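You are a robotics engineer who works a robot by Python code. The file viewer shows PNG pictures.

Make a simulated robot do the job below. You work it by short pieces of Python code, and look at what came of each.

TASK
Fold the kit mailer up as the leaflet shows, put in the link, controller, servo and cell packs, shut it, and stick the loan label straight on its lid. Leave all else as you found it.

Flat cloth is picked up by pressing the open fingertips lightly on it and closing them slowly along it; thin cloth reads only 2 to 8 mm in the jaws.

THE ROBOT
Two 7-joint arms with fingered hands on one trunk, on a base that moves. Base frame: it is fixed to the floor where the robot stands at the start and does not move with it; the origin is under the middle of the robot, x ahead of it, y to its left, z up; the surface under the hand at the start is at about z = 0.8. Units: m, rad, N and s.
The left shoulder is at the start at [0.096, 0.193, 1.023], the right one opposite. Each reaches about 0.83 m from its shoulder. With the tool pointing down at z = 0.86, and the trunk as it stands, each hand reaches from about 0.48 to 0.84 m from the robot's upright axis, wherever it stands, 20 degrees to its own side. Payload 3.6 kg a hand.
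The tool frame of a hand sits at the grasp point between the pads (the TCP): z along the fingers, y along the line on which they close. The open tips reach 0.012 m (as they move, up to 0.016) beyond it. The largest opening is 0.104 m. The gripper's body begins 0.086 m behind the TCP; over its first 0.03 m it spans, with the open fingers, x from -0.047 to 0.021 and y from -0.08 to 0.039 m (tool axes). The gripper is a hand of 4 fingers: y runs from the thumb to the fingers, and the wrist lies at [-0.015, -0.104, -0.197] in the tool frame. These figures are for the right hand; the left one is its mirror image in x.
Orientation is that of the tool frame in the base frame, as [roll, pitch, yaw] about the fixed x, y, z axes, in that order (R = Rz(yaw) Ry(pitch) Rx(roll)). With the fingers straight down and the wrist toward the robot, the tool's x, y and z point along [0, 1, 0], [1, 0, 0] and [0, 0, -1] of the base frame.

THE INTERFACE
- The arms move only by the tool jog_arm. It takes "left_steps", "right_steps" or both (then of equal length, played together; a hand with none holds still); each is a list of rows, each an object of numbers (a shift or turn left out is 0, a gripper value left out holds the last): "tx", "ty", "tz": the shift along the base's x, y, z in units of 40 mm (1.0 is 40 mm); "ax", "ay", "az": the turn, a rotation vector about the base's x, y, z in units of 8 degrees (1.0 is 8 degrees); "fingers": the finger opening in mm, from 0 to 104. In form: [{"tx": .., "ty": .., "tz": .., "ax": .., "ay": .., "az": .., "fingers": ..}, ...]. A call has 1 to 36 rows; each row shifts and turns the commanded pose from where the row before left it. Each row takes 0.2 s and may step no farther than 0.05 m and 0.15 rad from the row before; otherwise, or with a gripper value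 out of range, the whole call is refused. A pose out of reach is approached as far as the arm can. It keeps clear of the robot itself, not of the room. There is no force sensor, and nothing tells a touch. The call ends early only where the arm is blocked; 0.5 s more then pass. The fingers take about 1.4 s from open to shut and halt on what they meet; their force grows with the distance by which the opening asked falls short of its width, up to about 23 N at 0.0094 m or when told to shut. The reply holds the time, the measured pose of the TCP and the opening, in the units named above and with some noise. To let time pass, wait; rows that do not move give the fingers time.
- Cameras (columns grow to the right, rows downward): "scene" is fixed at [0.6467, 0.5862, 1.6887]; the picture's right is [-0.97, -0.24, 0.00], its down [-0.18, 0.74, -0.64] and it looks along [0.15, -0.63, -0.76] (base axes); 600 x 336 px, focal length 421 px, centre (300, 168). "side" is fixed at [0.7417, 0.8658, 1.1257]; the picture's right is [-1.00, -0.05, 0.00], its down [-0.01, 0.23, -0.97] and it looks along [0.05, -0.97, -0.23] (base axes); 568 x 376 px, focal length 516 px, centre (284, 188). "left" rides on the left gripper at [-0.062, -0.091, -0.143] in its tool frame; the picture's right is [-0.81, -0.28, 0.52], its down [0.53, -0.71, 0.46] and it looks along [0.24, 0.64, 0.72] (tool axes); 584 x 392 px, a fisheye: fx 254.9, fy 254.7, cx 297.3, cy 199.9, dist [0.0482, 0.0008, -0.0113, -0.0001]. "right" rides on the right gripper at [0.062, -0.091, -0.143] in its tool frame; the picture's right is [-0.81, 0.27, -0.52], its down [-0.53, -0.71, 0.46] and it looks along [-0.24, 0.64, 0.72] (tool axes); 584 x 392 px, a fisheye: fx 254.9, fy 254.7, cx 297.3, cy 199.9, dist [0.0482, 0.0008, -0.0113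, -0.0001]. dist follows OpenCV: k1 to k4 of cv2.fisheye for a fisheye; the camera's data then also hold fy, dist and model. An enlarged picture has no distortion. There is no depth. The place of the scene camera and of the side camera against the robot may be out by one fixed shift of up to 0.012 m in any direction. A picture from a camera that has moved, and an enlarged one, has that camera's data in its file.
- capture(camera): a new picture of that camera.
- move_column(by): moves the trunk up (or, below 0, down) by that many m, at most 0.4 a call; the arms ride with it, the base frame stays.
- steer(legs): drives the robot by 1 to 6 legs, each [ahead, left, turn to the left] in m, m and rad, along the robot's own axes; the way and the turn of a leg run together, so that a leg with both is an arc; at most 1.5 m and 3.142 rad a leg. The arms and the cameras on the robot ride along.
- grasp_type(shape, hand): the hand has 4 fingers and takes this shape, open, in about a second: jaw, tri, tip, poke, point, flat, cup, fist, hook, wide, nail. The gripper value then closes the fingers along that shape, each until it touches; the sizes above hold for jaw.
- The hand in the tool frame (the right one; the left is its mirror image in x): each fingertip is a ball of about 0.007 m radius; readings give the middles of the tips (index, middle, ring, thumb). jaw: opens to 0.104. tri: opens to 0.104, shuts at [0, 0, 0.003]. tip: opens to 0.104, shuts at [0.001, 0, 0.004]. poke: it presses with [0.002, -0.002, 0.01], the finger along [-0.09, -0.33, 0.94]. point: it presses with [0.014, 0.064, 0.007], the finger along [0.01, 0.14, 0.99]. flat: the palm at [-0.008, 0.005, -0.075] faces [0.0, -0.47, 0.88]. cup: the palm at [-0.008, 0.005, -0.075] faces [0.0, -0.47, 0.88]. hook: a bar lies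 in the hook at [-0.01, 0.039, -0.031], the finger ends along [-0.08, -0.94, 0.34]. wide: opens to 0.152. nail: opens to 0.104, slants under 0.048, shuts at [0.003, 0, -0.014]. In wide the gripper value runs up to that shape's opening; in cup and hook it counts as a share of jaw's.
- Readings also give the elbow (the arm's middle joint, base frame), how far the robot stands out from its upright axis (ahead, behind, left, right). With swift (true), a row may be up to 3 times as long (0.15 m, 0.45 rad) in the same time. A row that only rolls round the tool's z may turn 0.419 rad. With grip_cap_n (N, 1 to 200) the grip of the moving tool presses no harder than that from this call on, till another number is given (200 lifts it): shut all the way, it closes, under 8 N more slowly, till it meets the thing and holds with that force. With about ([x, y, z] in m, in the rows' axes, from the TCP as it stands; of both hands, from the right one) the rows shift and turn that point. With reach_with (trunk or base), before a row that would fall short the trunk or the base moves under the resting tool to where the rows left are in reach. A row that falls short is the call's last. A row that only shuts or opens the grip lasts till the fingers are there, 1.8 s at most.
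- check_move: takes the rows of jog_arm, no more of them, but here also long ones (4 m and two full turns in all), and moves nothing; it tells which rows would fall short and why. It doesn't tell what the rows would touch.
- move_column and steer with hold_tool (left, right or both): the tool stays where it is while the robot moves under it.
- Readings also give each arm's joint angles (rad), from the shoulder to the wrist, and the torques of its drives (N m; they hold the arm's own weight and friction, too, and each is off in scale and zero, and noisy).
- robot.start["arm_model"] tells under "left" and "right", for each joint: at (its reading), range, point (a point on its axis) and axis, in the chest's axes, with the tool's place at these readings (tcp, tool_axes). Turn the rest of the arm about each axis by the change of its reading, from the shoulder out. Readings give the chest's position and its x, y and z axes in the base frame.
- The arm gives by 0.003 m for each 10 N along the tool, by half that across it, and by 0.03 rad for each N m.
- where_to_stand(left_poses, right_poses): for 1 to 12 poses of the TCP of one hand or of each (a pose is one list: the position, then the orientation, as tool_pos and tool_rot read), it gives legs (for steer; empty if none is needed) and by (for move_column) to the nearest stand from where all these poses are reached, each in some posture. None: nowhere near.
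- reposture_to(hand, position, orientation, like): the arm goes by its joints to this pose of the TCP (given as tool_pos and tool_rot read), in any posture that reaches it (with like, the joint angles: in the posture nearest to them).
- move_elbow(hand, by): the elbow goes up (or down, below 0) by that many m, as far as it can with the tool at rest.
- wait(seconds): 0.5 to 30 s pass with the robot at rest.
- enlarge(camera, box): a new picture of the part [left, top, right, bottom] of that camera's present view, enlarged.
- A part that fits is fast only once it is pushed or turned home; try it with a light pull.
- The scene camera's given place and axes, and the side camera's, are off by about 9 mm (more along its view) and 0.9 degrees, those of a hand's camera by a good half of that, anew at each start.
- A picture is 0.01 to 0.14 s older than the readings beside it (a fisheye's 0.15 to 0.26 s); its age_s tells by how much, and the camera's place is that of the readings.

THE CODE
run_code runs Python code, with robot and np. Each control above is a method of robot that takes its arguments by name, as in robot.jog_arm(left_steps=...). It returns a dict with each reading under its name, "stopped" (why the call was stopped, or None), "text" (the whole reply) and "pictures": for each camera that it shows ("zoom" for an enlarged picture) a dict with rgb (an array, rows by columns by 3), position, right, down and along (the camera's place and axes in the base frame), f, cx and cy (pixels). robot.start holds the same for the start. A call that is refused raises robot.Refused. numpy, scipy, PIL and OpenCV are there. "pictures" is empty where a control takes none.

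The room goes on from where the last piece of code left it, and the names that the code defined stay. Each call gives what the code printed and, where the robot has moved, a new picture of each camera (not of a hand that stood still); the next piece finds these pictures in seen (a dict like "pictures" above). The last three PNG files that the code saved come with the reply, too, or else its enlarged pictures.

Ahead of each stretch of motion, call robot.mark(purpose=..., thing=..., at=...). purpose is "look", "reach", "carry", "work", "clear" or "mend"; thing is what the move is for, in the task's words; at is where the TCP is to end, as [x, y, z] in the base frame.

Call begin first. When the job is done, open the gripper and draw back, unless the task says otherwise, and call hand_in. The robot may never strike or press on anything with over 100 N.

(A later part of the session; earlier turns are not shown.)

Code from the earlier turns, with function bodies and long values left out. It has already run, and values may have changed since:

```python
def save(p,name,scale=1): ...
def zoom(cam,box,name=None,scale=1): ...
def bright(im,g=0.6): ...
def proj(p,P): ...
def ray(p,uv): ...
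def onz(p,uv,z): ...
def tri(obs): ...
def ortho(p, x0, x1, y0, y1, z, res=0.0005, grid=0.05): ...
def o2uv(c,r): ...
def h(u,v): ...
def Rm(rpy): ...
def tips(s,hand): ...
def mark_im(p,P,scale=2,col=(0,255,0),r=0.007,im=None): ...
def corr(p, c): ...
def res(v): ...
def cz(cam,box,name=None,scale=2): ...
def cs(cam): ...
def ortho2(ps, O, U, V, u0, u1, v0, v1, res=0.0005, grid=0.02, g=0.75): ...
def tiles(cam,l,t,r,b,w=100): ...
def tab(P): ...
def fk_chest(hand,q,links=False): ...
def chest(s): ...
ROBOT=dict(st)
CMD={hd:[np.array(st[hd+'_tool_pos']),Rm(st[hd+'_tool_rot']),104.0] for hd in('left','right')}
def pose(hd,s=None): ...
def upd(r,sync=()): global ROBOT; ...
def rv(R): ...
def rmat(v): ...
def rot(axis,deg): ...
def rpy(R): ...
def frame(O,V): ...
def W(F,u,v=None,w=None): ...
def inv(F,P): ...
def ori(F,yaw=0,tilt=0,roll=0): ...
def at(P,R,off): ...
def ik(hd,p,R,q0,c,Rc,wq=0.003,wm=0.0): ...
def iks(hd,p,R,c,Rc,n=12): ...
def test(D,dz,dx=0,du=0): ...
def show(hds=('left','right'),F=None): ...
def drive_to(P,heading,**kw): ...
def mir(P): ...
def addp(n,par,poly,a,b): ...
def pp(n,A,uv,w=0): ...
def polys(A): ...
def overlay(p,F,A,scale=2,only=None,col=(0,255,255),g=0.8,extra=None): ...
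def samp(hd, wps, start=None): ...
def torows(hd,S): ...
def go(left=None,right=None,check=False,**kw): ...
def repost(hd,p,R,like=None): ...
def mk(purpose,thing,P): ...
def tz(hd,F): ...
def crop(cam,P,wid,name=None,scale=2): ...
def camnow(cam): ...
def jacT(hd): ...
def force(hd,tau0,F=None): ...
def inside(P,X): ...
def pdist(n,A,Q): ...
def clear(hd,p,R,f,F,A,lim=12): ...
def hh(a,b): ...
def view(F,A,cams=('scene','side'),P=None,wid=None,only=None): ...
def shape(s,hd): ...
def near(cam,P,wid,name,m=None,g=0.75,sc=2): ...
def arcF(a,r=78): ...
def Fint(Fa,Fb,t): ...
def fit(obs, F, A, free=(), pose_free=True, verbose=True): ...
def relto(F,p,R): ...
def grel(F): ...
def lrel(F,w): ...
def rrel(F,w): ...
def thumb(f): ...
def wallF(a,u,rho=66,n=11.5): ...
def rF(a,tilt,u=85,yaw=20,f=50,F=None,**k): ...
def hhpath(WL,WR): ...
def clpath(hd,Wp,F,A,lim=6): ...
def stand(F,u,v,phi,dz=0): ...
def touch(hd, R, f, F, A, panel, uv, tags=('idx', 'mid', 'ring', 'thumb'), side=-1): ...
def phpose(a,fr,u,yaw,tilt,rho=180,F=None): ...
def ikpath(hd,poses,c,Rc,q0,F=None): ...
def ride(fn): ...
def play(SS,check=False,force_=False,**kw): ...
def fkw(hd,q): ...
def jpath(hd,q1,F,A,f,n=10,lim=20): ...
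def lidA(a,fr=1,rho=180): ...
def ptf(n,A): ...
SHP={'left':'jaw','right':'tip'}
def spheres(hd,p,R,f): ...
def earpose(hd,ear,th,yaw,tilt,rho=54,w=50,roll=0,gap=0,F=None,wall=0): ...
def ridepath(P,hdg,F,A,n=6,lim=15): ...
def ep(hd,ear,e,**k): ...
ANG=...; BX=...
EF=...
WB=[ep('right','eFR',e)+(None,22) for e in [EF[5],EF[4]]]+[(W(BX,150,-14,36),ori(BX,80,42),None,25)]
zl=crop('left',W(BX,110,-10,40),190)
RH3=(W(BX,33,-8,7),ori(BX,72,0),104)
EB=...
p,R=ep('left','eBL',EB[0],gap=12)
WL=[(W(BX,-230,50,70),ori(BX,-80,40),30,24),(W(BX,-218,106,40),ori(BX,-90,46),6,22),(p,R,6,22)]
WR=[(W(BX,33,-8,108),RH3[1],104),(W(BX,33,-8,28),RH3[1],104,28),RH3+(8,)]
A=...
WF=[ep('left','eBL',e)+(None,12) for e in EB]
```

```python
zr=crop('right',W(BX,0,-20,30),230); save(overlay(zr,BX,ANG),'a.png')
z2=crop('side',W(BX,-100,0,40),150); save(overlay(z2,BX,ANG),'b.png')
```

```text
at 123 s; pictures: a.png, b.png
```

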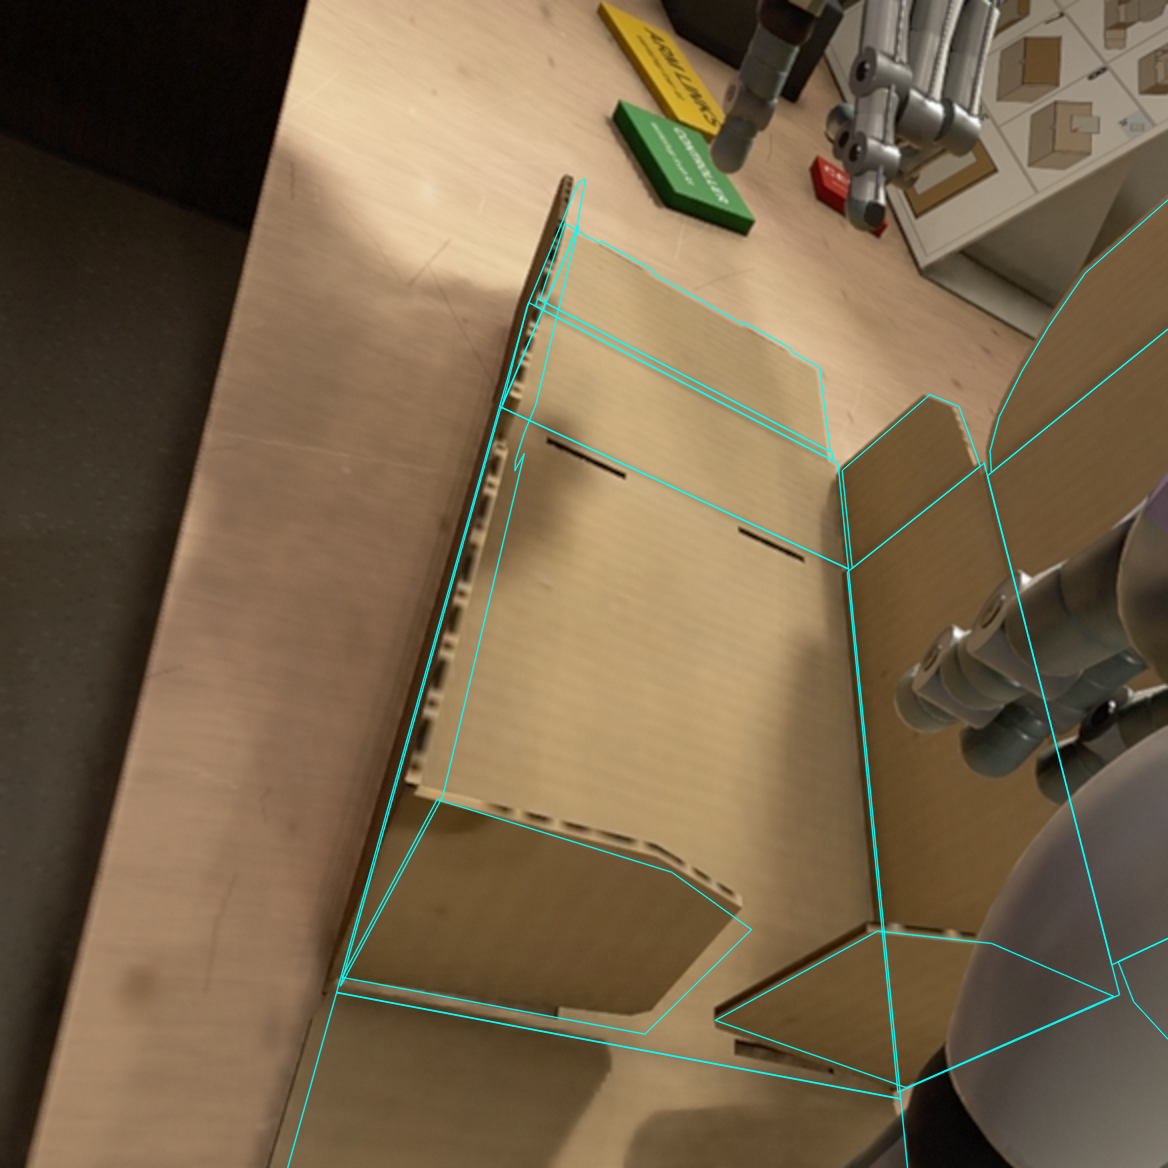

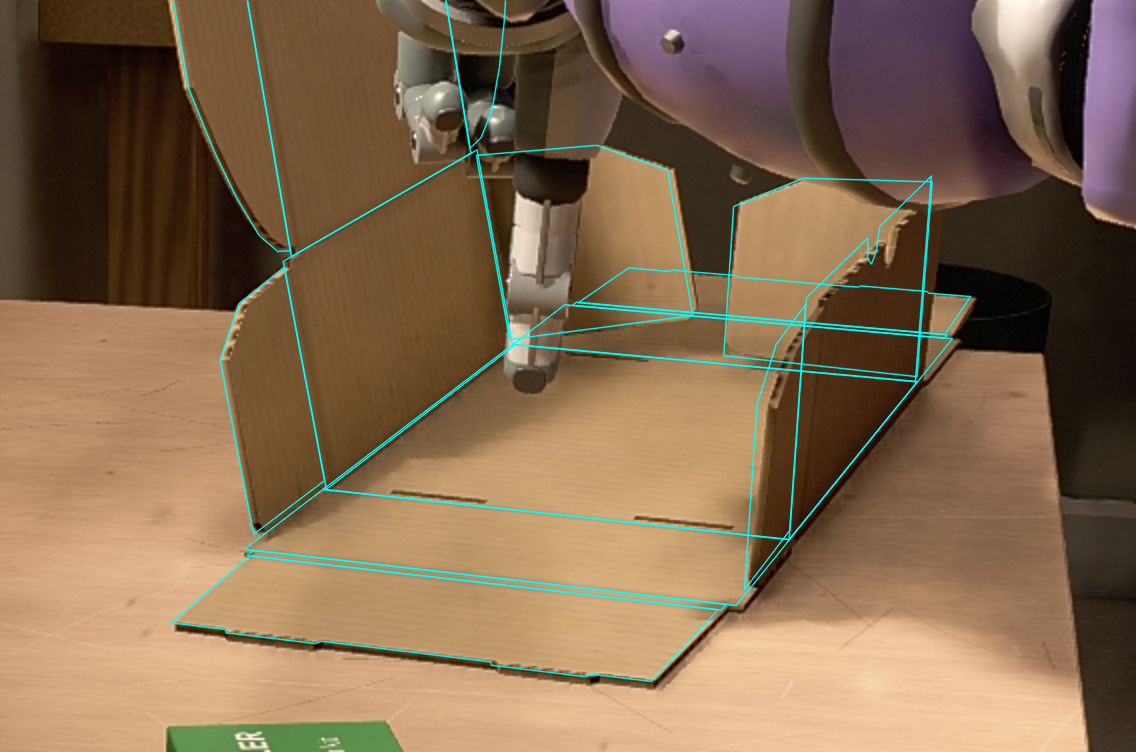

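```python
ANG.update(F=86,eFR=93,eBR=92)
go(left=WL,right=WR); show(F=BX)
mk('work','kit mailer back left ear',WF[-1][0]); go(left=WF)
A=dict(ANG,eBL=143); zr=crop('right',W(BX,-100,30,40),150); save(overlay(zr,BX,A),'a.png',0.7)
WB=[ep('left','eBL',e)+(None,22) for e in [EB[5],EB[4]]]+[(W(BX,-152,14,40),ori(BX,-74,42),None,25)]
mk('clear','kit mailer back left ear',WB[-1][0]); go(left=WB); show(F=BX)
A=dict(ANG,eBL=92); zr=crop('right',W(BX,-110,10,40),170); save(overlay(zr,BX,A),'b.png')
```

```text
left pos [-173.2  113.4   23.9] err [ 2.8 -2.1 -1.9] rerr [-0.1 -0.2 -0.1] grip 0.0057 q [ 1.61  0.43 -0.57  0.32  2.13 -1.82 -1.85] elb [-303. -122.  175.]
right pos [30.9 -9.  12. ] err [-2.1 -1.   5. ] rerr [ 0.9  1.2 -0.2] grip 0.0983 q [ 2.62  0.48 -2.52  1.99 -1.29  0.11  3.02] elb [ 326. -126.  404.]
left pos [-151.2   13.7   36.9] err [ 0.8 -0.3 -3.1] rerr [ 0.1 -0.1 -0.1] grip 0.004 q [ 0.82  0.89 -0.33  1.72  2.21 -1.   -1.35] elb [-428. -309.  108.]
right pos [ 31.  -10.4  12.4] err [-2.  -2.4  5.4] rerr [ 0.6  0.9 -0.2] grip 0.0954 q [ 2.62  0.47 -2.52  1.99 -1.29  0.11  3.03] elb [ 323. -126.  411.]
at 132 s; pictures: scene, right, left, side, a.png, b.png
```

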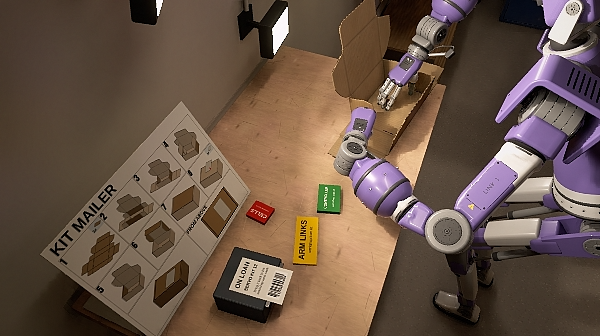

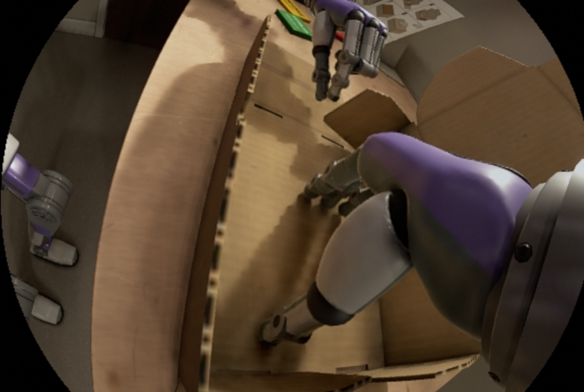

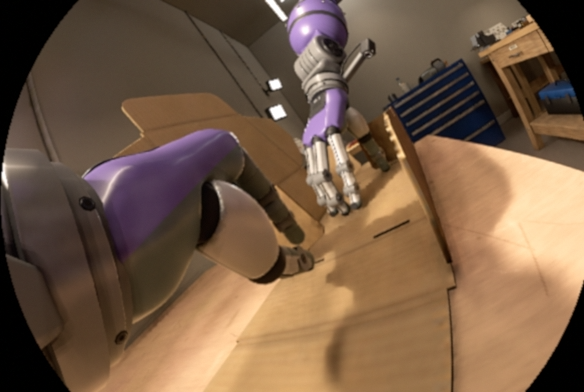

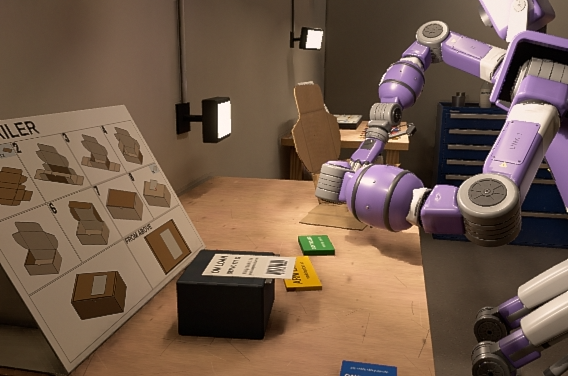

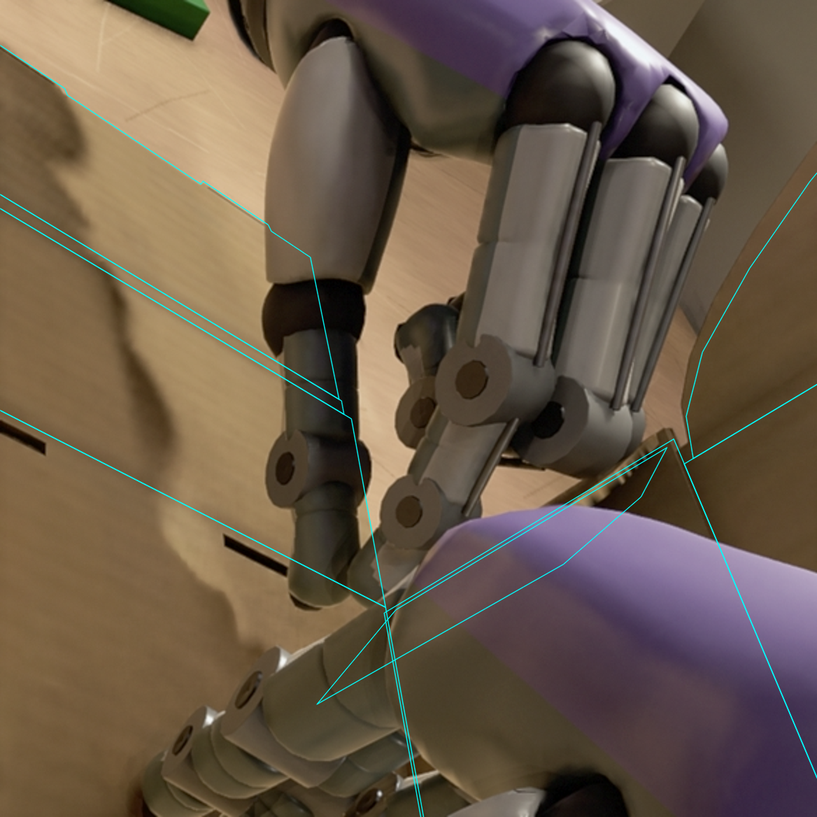

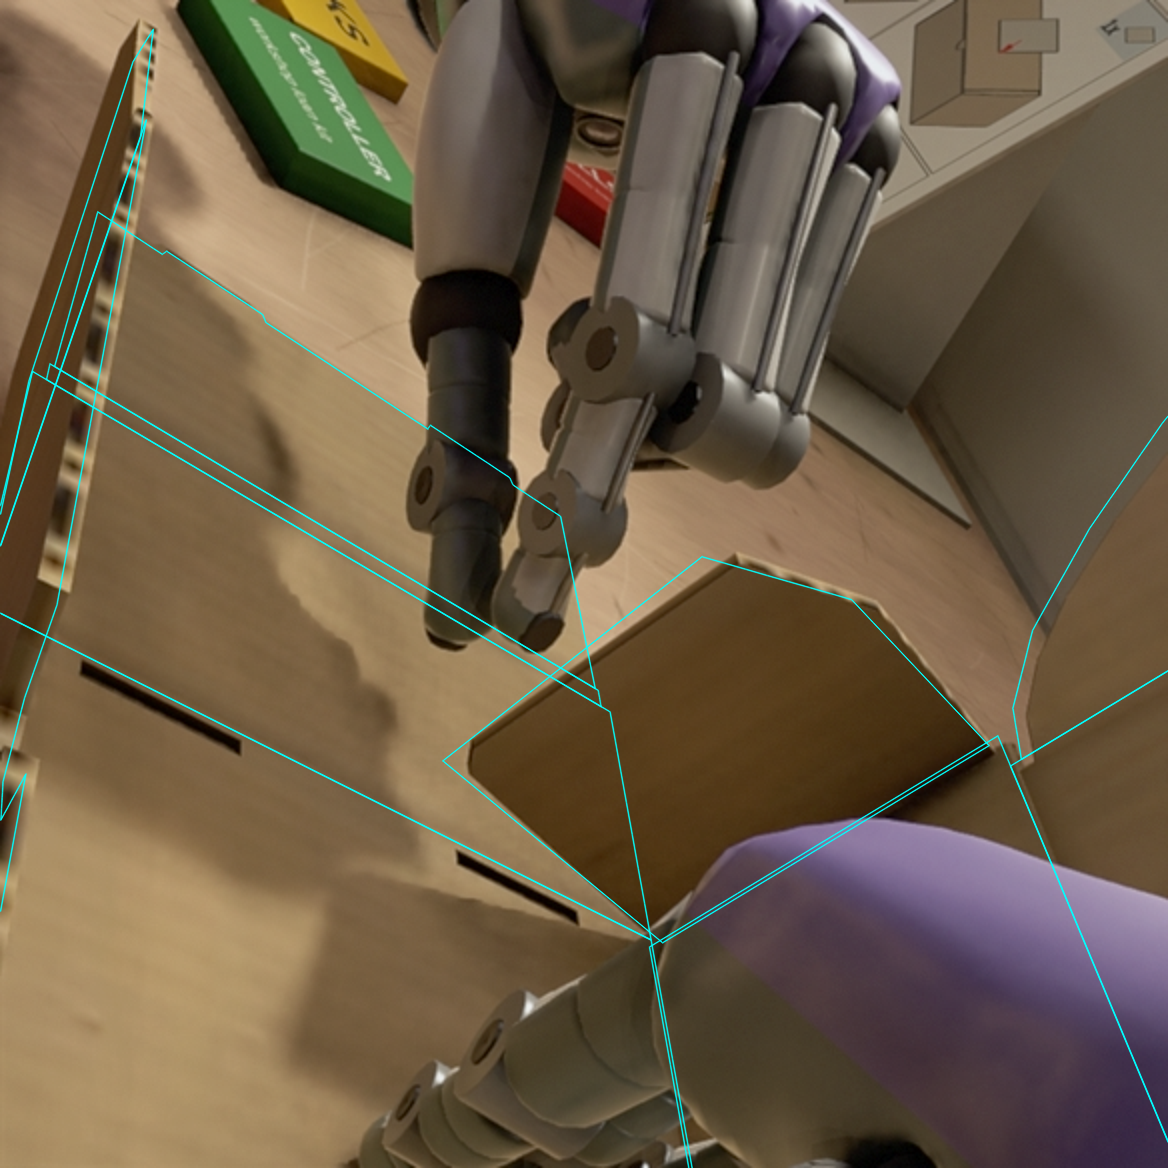

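```python
ANG.update(B=75.5,eBL=95)
p,R=ep('left','eFL',EF[0],gap=16)
WL=[(W(BX,-222,-50,44),ori(BX,-62,36),None,30),(W(BX,-216,-110,35),ori(BX,-54,38),None,25),(p+[0,0,0.002],R,6,24)]
clpath('left',WL,BX,ANG,8)
EF=[(0,50,38,54,32),(25,56,38,54,32),(50,62,40,54,31),(75,70,42,54,30),(100,80,44,54,28),(122,88,46,54,27),(144,92,46,54,27)]
WF=[ep('left','eFL',e)+(None,12) for e in EF]
WB=[ep('left','eFL',e)+(None,22) for e in [EF[5],EF[4]]]+[(W(BX,-152,-14,38),ori(BX,-80,42),None,25)]
assert go(left=WL+WF+WB,check=True)
mk('reach','kit mailer front left ear',p); go(left=WL)
mk('work','kit mailer front left ear',WF[-1][0]); go(left=WF); show(F=BX)
mk('clear','kit mailer front left ear',WB[-1][0]); go(left=WB)
A=dict(ANG,eFL=92); zr=crop('right',W(BX,-110,-10,40),190); save(overlay(zr,BX,A),'a.png')
zs=crop('scene',W(BX,0,0,50),150); save(overlay(zs,BX,A),'b.png')
```

```text
left 8 ring-eFL:5
31 rows: every row is in reach
left pos [-82.8 -30.2  29.3] err [-0.9  3.9 -0.3] rerr [ 0.2 -0.3  0.3] grip 0.0057 q [ 0.92  0.75 -0.47  1.68  2.23 -1.2  -1.44] elb [-391. -283.   86.]
right pos [30.5 -9.8 12.5] err [-2.5 -1.8  5.5] rerr [ 0.9  1.3 -0.1] grip 0.0939 q [ 2.62  0.47 -2.52  1.99 -1.29  0.1   3.02] elb [ 322. -127.  411.]
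at 142 s; pictures: scene, left, side, a.png, b.png
```

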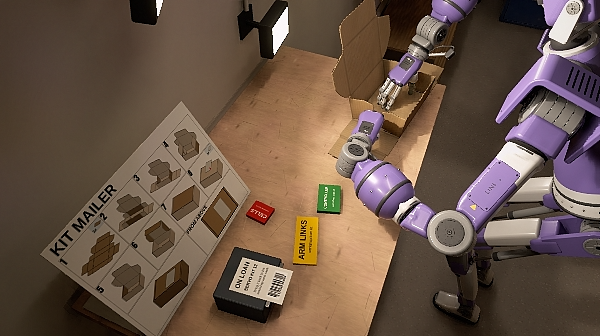

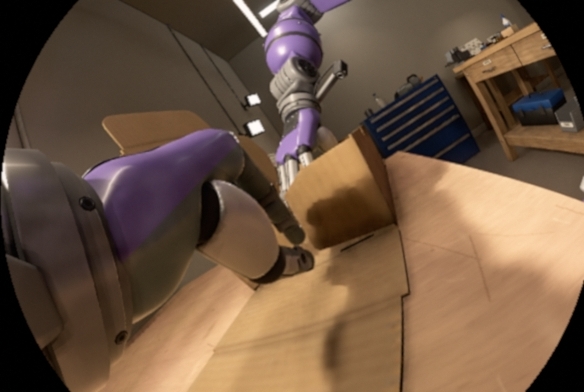

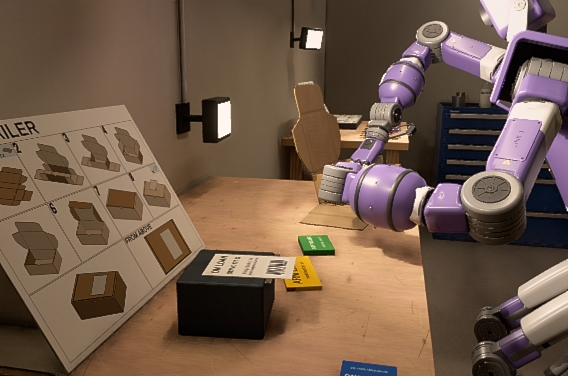

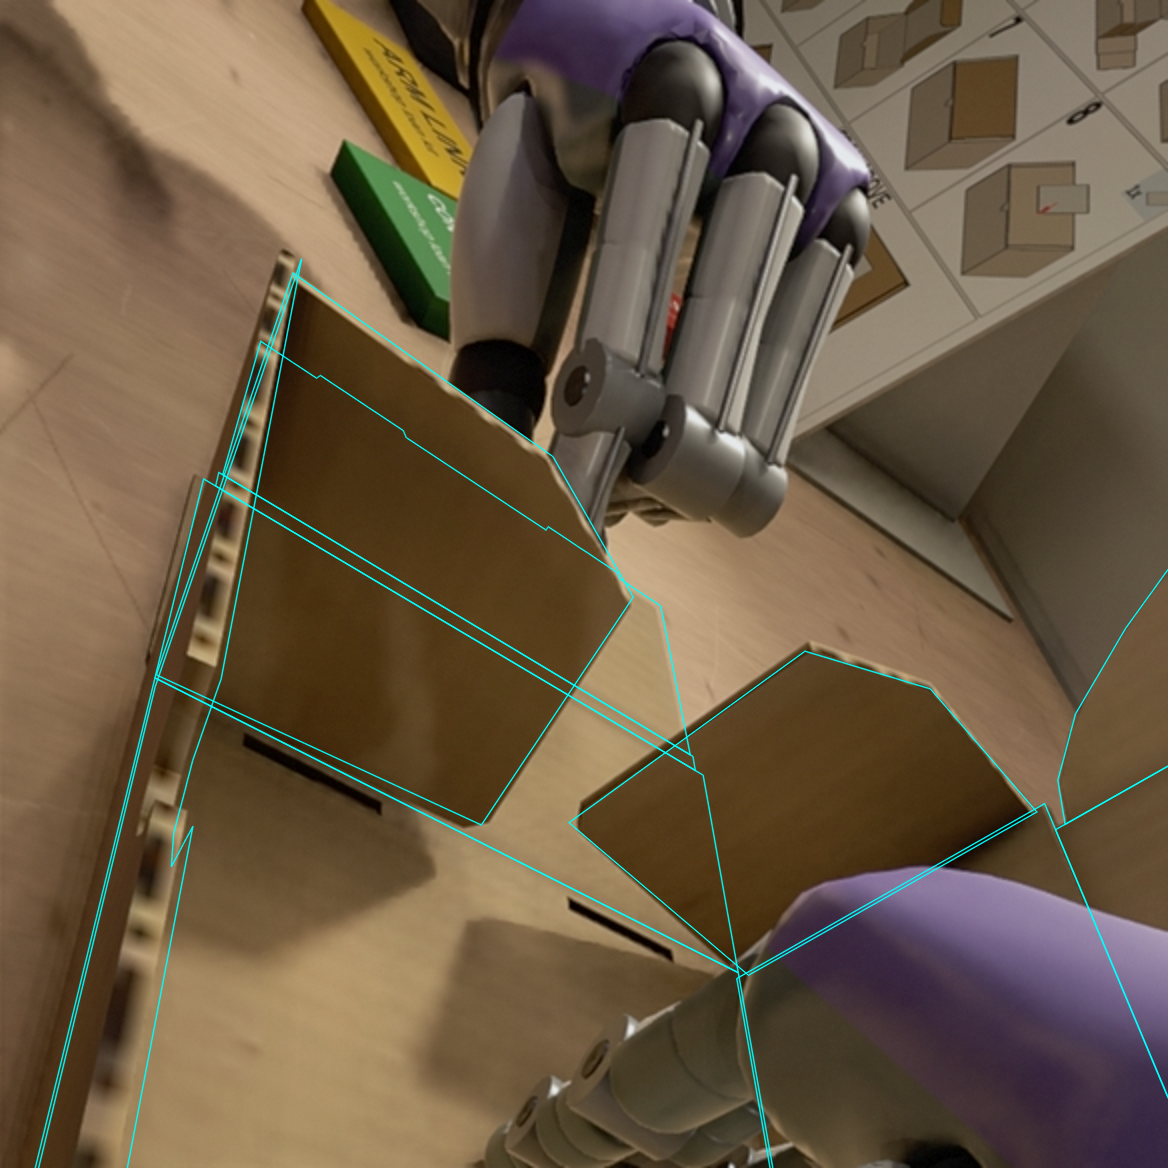

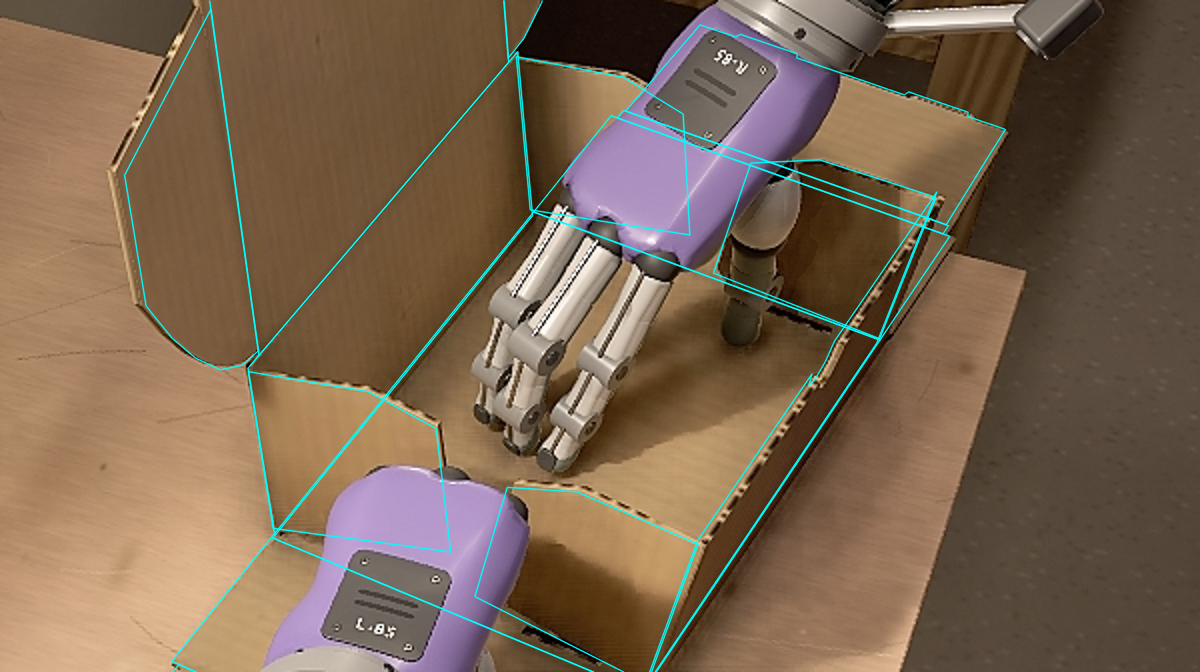

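```python
ANG.update(F=85,B=75,eFL=92)
def sideA(sd,S,K):
    A=dict(ANG); A['S'+sd]=S; A['T'+sd]=K/2; A['I'+sd]=K/2; return A
def sidepose(hd,S,K,yaw,tilt,rho=50,f=6,v=-8,F=None,tags=('idx','mid','ring','thumb')):
    F=F or BX; sd='R' if hd=='right' else 'L'; s=1 if sd=='R' else -1; A=sideA(sd,S,K); R=ori(F,s*yaw,tilt)
    p=touch(hd,R,f,F,A,'I'+sd,(s*(203.5+rho),v),tags=tags); return p,R,A
SP=[(0,0,74,60,58),(8,18,76,59,56),(20,30,79,57,54),(35,33,82,54,52),(52,33,85,50,50),(70,33,88,45,50),(88,35,90,38,50),(91,52,90,30,50),(91,70,90,20,50),(91,88,90,10,50)]
LH4=(W(BX,-42,0,7),ori(BX,-65,8),6)
for s_ in SP:
    p,R,A=sidepose('right',*s_); print(s_[:2],inv(BX,p).round(),clear('right',p,R,6,BX,A,8),'|',hh(LH4,(p,R,6)),clear('left',*LH4,BX,A,20))
c,Rc=chest(ROBOT)
PIN=(W(BX,114.5,-8,24),ori(BX,90,0))
ikpath('right',[sidepose('right',*s_)[:2] for s_ in SP]+[PIN],c,Rc,[1.3,1.0,-1.1,1.3,-0.3,1.2,1.3]);
p0,R0_,_=sidepose('right',*SP[0])
WR=[(W(BX,33,-8,55),None,104,28),(W(BX,60,-8,108),ori(BX,74,5),90),(W(BX,220,-8,110),ori(BX,74,35),30),(W(BX,320,-15,40),ori(BX,74,55),6),(W(BX,315,-15,-50),R0_,6),(p0-[0,0,0.012],R0_,6,25)]
WL=[(W(BX,-165,-10,75),ori(BX,-75,30),6,20),(W(BX,-140,-5,104),ori(BX,-70,16),6,18),(W(BX,-50,0,100),LH4[1],6,25),(W(BX,-42,0,26),LH4[1],6,25),LH4+(8,)]
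clpath('right',WR,BX,ANG,8); clpath('left',WL,BX,ANG,8); hhpath(WL,WR)
go(left=WL,right=WR,check=True)
go(right=WR+[sidepose('right',*s_)[:2] for s_ in SP[1:]]+[PIN],check=True)
```

```text
(0, 0) [261.  -8. -48.] idx-IR:-9 mid-IR:-8 ring-IR:-9 | idx/idx:265 idx-base:-3 thumb-base:-6 thumb-table:-3
(8, 18) [271.  -8.   0.] idx-IR:-1 mid-IR:-2 ring-IR:5 | idx/idx:263 idx-base:-3 thumb-base:-6 thumb-table:-3
(20, 30) [256.  -8.  52.] idx-IR:3 mid-IR:3 | idx/idx:246 idx-base:-3 thumb-base:-6 thumb-table:-3
(35, 33) [228.  -8.  90.] idx-IR:2 mid-IR:1 ring-IR:7 | idx/idx:220 idx-base:-3 thumb-base:-6 thumb-table:-3
(52, 33) [193.  -8. 116.] idx-IR:-0 mid-IR:1 ring-IR:6 | idx/idx:188 idx-base:-3 thumb-base:-6 thumb-table:-3
(70, 33) [152.  -8. 133.] idx-IR:-0 mid-IR:0 ring-IR:4 | idx/mid:151 idx-base:-3 thumb-base:-6 thumb-table:-3
(88, 35) [106.  -8. 136.] idx-IR:0 mid-IR:-0 ring-IR:4 thumb-IR:7 | idx/mid:107 idx-base:-3 thumb-base:-6 thumb-table:-3
(91, 52) [ 83.  -8. 127.] idx-IR:0 mid-IR:-0 ring-IR:4 thumb-IR:3 | idx/mid:81 idx-base:-3 thumb-base:-6 thumb-table:-3
(91, 70) [ 70.  -8. 113.] idx-IR:0 mid-IR:-0 ring-IR:4 thumb-IR:0 | idx/mid:64 idx-base:-3 thumb-base:-6 thumb-table:-3
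(91, 88) [62. -8. 99.] idx-IR:3 mid-IR:3 ring-IR:7 thumb-IR:-0 | idx/mid:48 idx-base:-3 thumb-base:-6 thumb-table:-3
    0.0 [ 1.04  0.96 -0.97  0.99 -0.08  1.47  0.95] [ 437. -286.  130.]
    0.0 [ 1.08  1.07 -0.95  1.14 -0.07  1.43  1.04] [ 458. -295.  159.]
    0.0 [ 1.14  1.17 -0.94  1.33 -0.09  1.34  1.15] [ 474. -301.  188.]
    0.0 [ 1.22  1.22 -0.95  1.49 -0.15  1.24  1.28] [ 480. -299.  206.]
    0.0 [ 1.33  1.21 -0.97  1.61 -0.25  1.14  1.42] [ 479. -289.  215.]
    0.0 [ 1.47  1.17 -1.03  1.71 -0.39  1.06  1.59] [ 473. -269.  220.]
    0.0 [ 1.62  1.09 -1.12  1.79 -0.57  0.96  1.79] [ 460. -240.  226.]
    0.0 [ 1.74  1.04 -1.23  1.85 -0.75  0.9   1.98] [ 451. -221.  238.]
    0.0 [ 1.87  0.98 -1.35  1.88 -0.96  0.9   2.19] [ 439. -199.  254.]
    0.0 [ 1.98  0.9  -1.44  1.89 -1.14  0.95  2.39] [ 422. -178.  268.]
    0.0 [ 1.89  0.94 -1.5   1.86 -1.3   1.    2.34] [ 430. -189.  250.]
  right 2 thumb-eFR:5
  right 17 idx-IR:3 mid-IR:3
  right 18 idx-IR:-4 mid-IR:-8 ring-IR:-3
  left 12 thumb-base:7
  left 13 idx-base:3 thumb-base:0 thumb-table:3
  left 14 idx-base:-3 thumb-base:-6 thumb-table:-3
rows 15 19 hands min idx/idx:112 at 0
19 rows: every row is in reach
40 rows: every row is in reach
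at 145 s; pictures: scene, side
```

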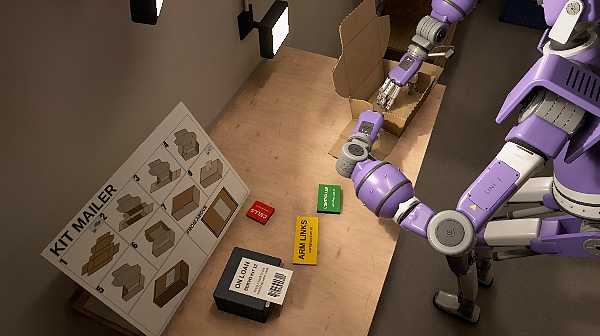

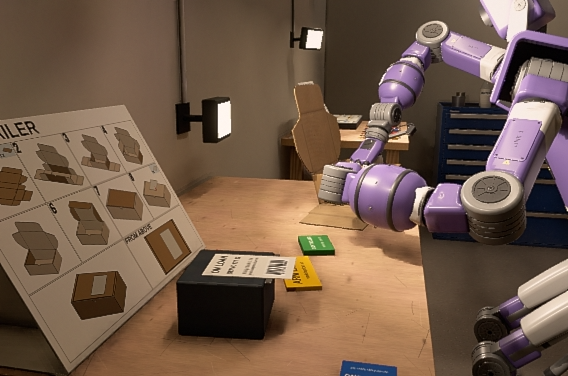

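```python
WR=[(W(BX,33,-8,80),None,104,28),(W(BX,60,-8,115),ori(BX,74,5),90),(W(BX,220,-8,112),ori(BX,74,35),30),(W(BX,322,-15,40),ori(BX,74,55),6),(W(BX,318,-18,-52),R0_,6),(W(BX,266,-8,-60),R0_,6,25)]
clpath('right',WR,BX,ANG,8)
mk('reach','kit mailer right side wall',WR[-1][0])
go(left=WL,right=WR); show(F=BX); print(tz('left',BX))
zl=crop('left',W(BX,116,0,40),200); save(overlay(zl,BX,ANG),'a.png')
```

```text
right 18 idx-IR:6 mid-IR:7
  right 19 idx-IR:-1 mid-IR:-6 ring-IR:0
left pos [-41.2   0.2  17.1] err [ 0.8  0.2 10.1] rerr [ 0.3 -0.3 -0. ] grip 0.0042 q [ 1.31  0.77 -0.89  2.05  1.17 -1.05 -0.14] elb [-390. -215.  133.]
right pos [265.6  -8.9 -58.3] err [-0.4 -0.9  1.7] rerr [0.1 0.1 0.2] grip 0.0056 q [ 1.49  0.95 -1.9   0.9   0.48  1.58  0.66] elb [ 433. -235.  169.]
[[-31.1   3.9  13.6]
 [-54.4   3.3  62.9]
 [-65.2  16.8  70.1]
 [-49.1  -3.9  12.4]]
at 150 s; pictures: scene, right, left, side, a.png
```

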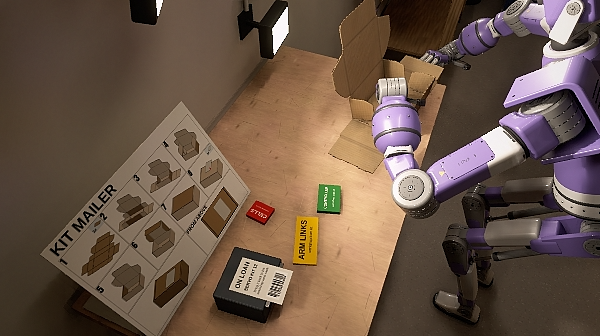

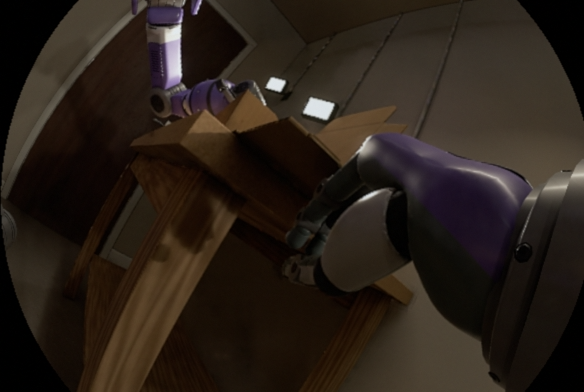

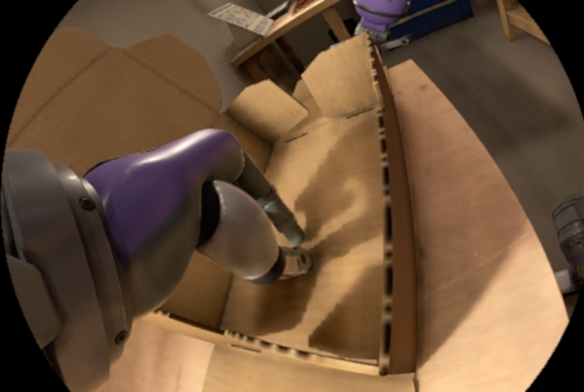

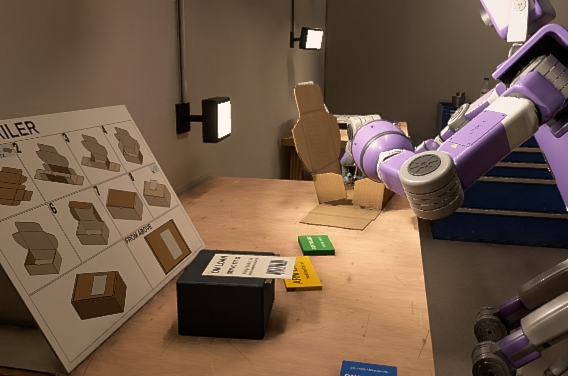

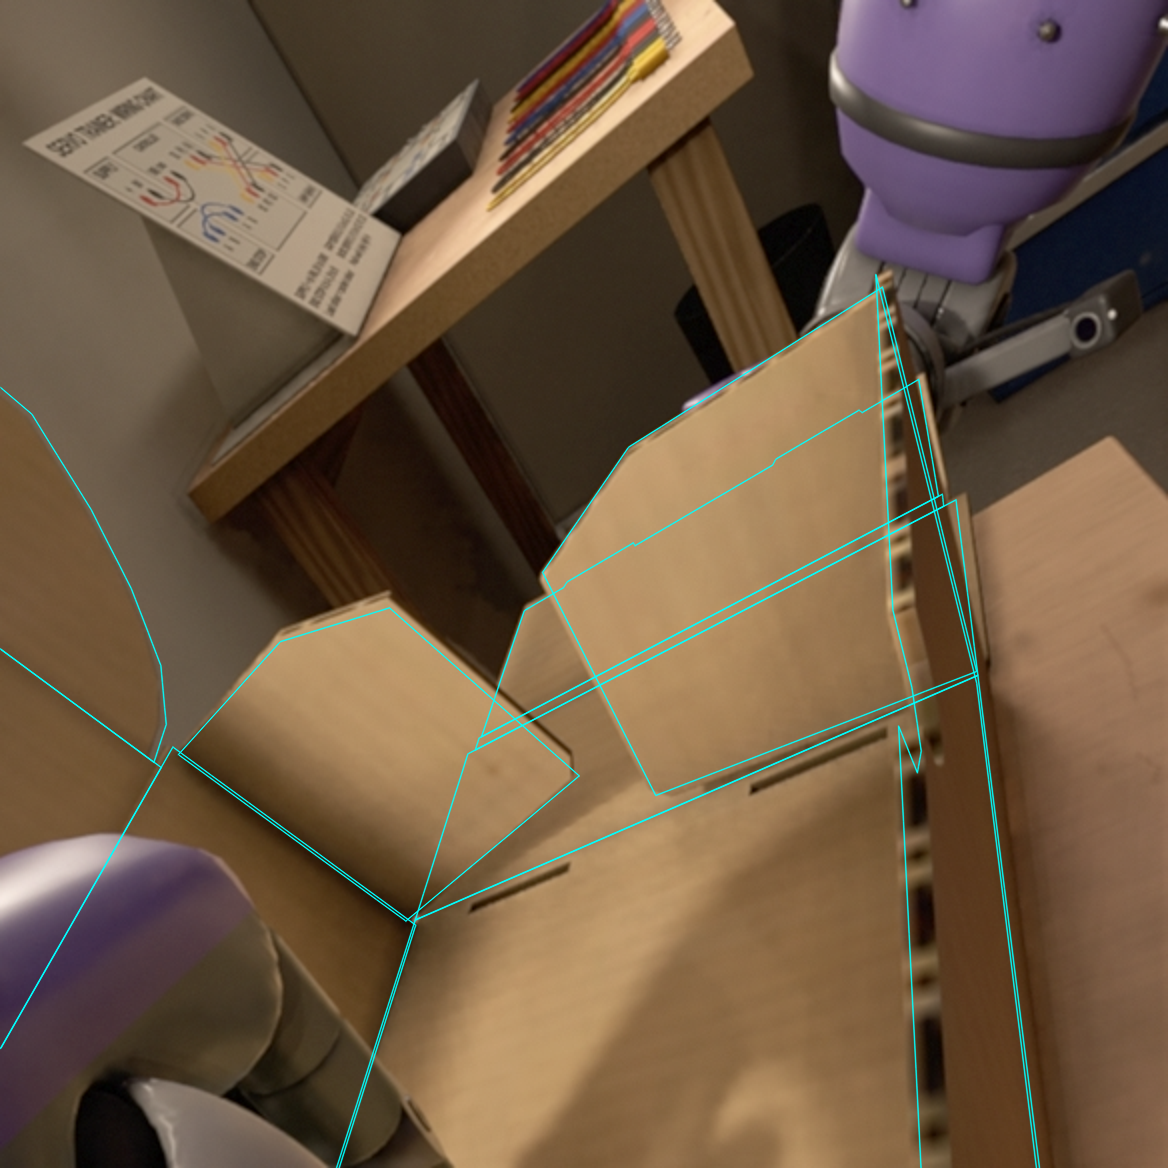

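```python
WF=[sidepose('right',*s_)[:2]+(None,18) for s_ in SP]
mk('work','kit mailer right side wall',WF[6][0])
go(left=[(CMD['left'][0]+[0,0,0.004],None,None)],right=[(W(BX,266,-8,-40),None,None,20)]+WF[1:7]); show(F=BX)
A=sideA('R',88,35); zl=crop('left',W(BX,116,0,70),220); save(overlay(zl,BX,A),'a.png')
zs=crop('scene',W(BX,80,0,80),110); save(overlay(zs,BX,A),'b.png')
```

```text
left pos [-40.1   0.4  16.4] err [1.9 0.4 5.4] rerr [ 0.3 -0.2 -0. ] grip 0.0067 q [ 1.3   0.77 -0.9   2.04  1.17 -1.04 -0.15] elb [-390. -215.  136.]
right pos [105.6  -7.4 133.5] err [-0.5  0.6 -2.4] rerr [0.1 0.5 0.1] grip 0.0053 q [ 2.2   1.1  -1.91  1.78 -0.13  0.86  1.41] elb [ 461. -227.  305.]
at 154 s; pictures: scene, right, side, a.png, b.png
```

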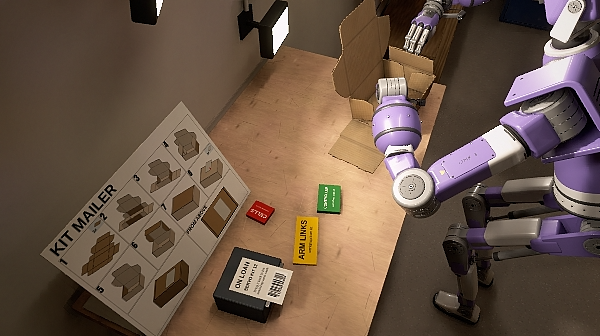

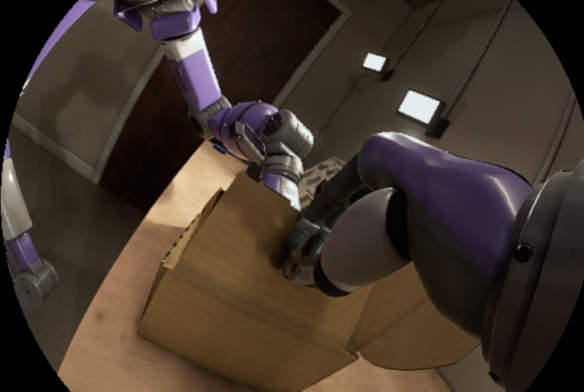

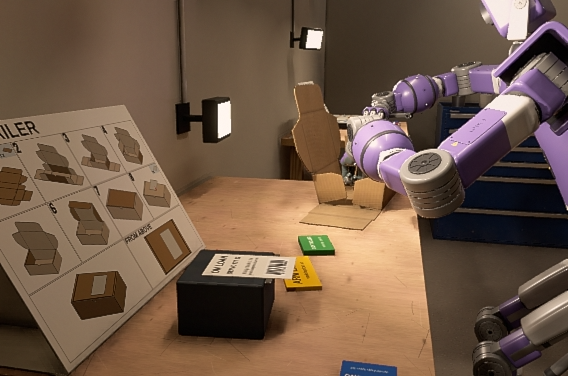

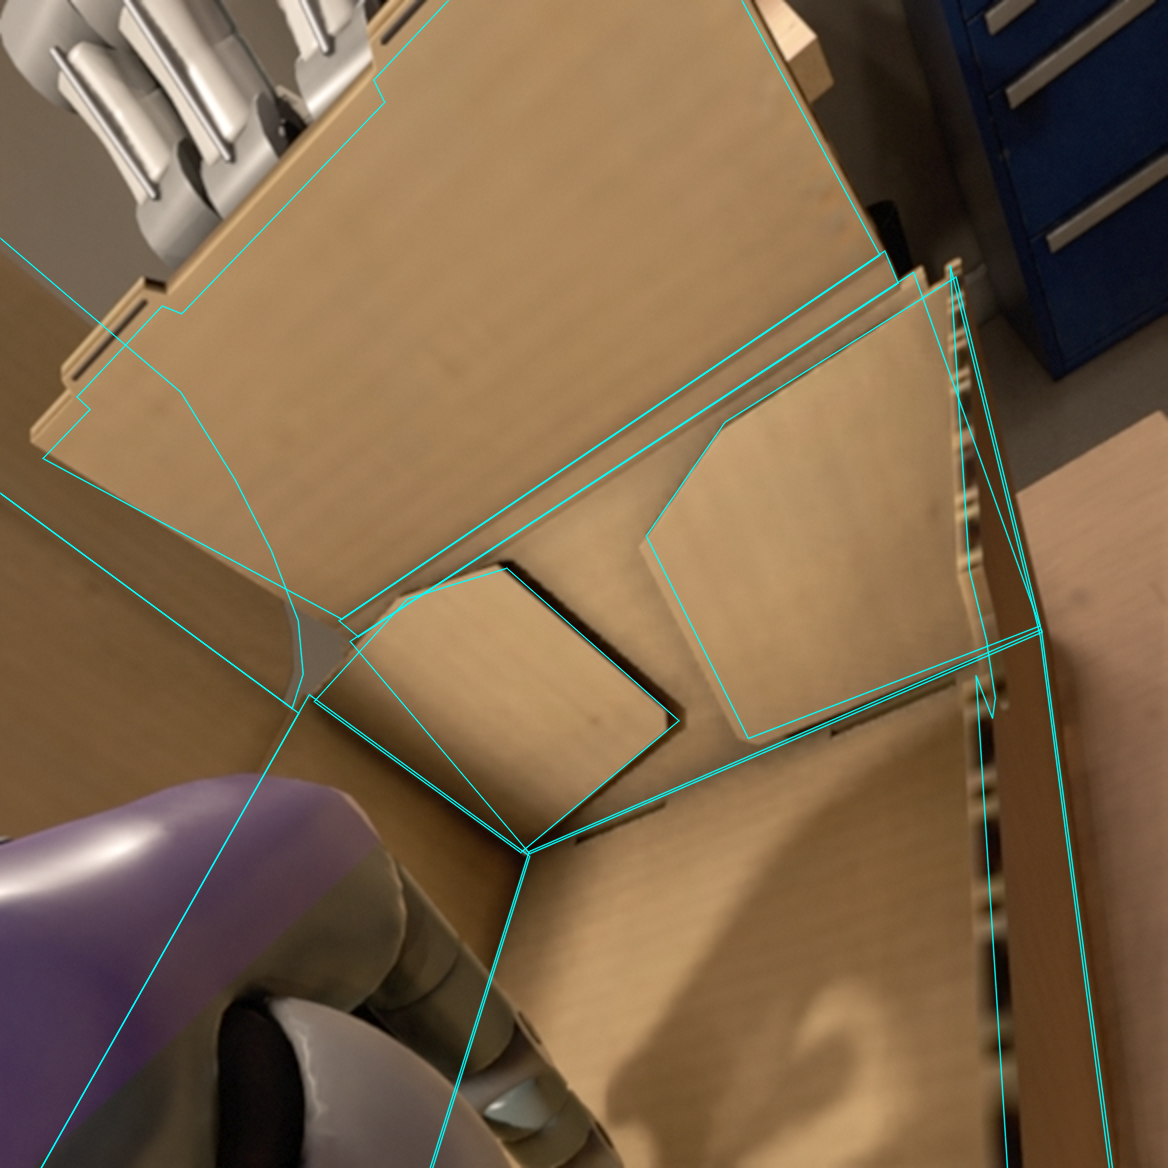

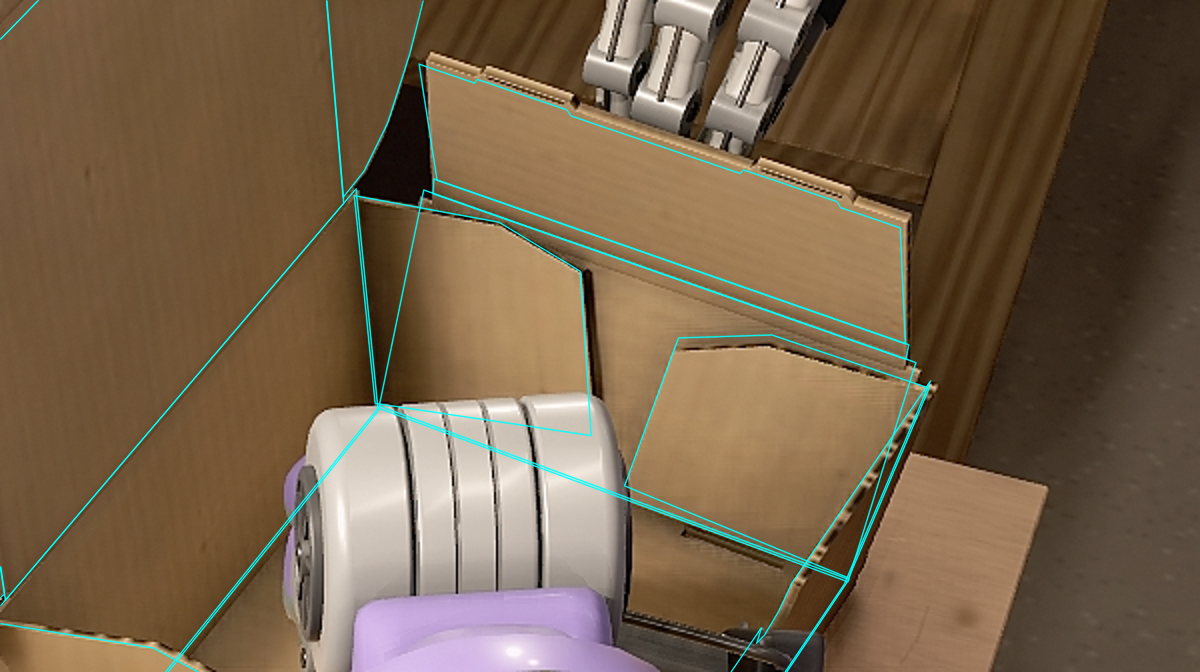

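```python
mk('work','kit mailer right inner wall',WF[-1][0])
go(right=[w[:3]+(12,) for w in WF[7:]]); show(F=BX); print(tz('right',BX))
A=sideA('R',91,88); zl=crop('left',W(BX,100,0,60),220); save(overlay(zl,BX,A),'a.png')
zs=crop('scene',W(BX,80,0,70),110); save(overlay(zs,BX,A),'b.png')
```

```text
left pos [-40.2   0.5  16.6] err [1.8 0.5 5.6] rerr [ 0.3 -0.3 -0. ] grip 0.0062 q [ 1.3   0.77 -0.9   2.04  1.17 -1.04 -0.15] elb [-390. -215.  136.]
right pos [61.6 -8.  99.5] err [-0.7  0.   0.5] rerr [-0.1 -0.1  0.1] grip 0.0059 q [ 2.57  0.78 -2.24  1.89 -0.54  0.61  1.96] elb [ 399. -168.  384.]
[[ 51.1 -14.1  96.9]
 [ 51.1   2.6  96.8]
 [ 50.3  19.  101.3]
 [ 72.5  -8.1  94.8]]
at 156 s; pictures: scene, right, side, a.png, b.png
```

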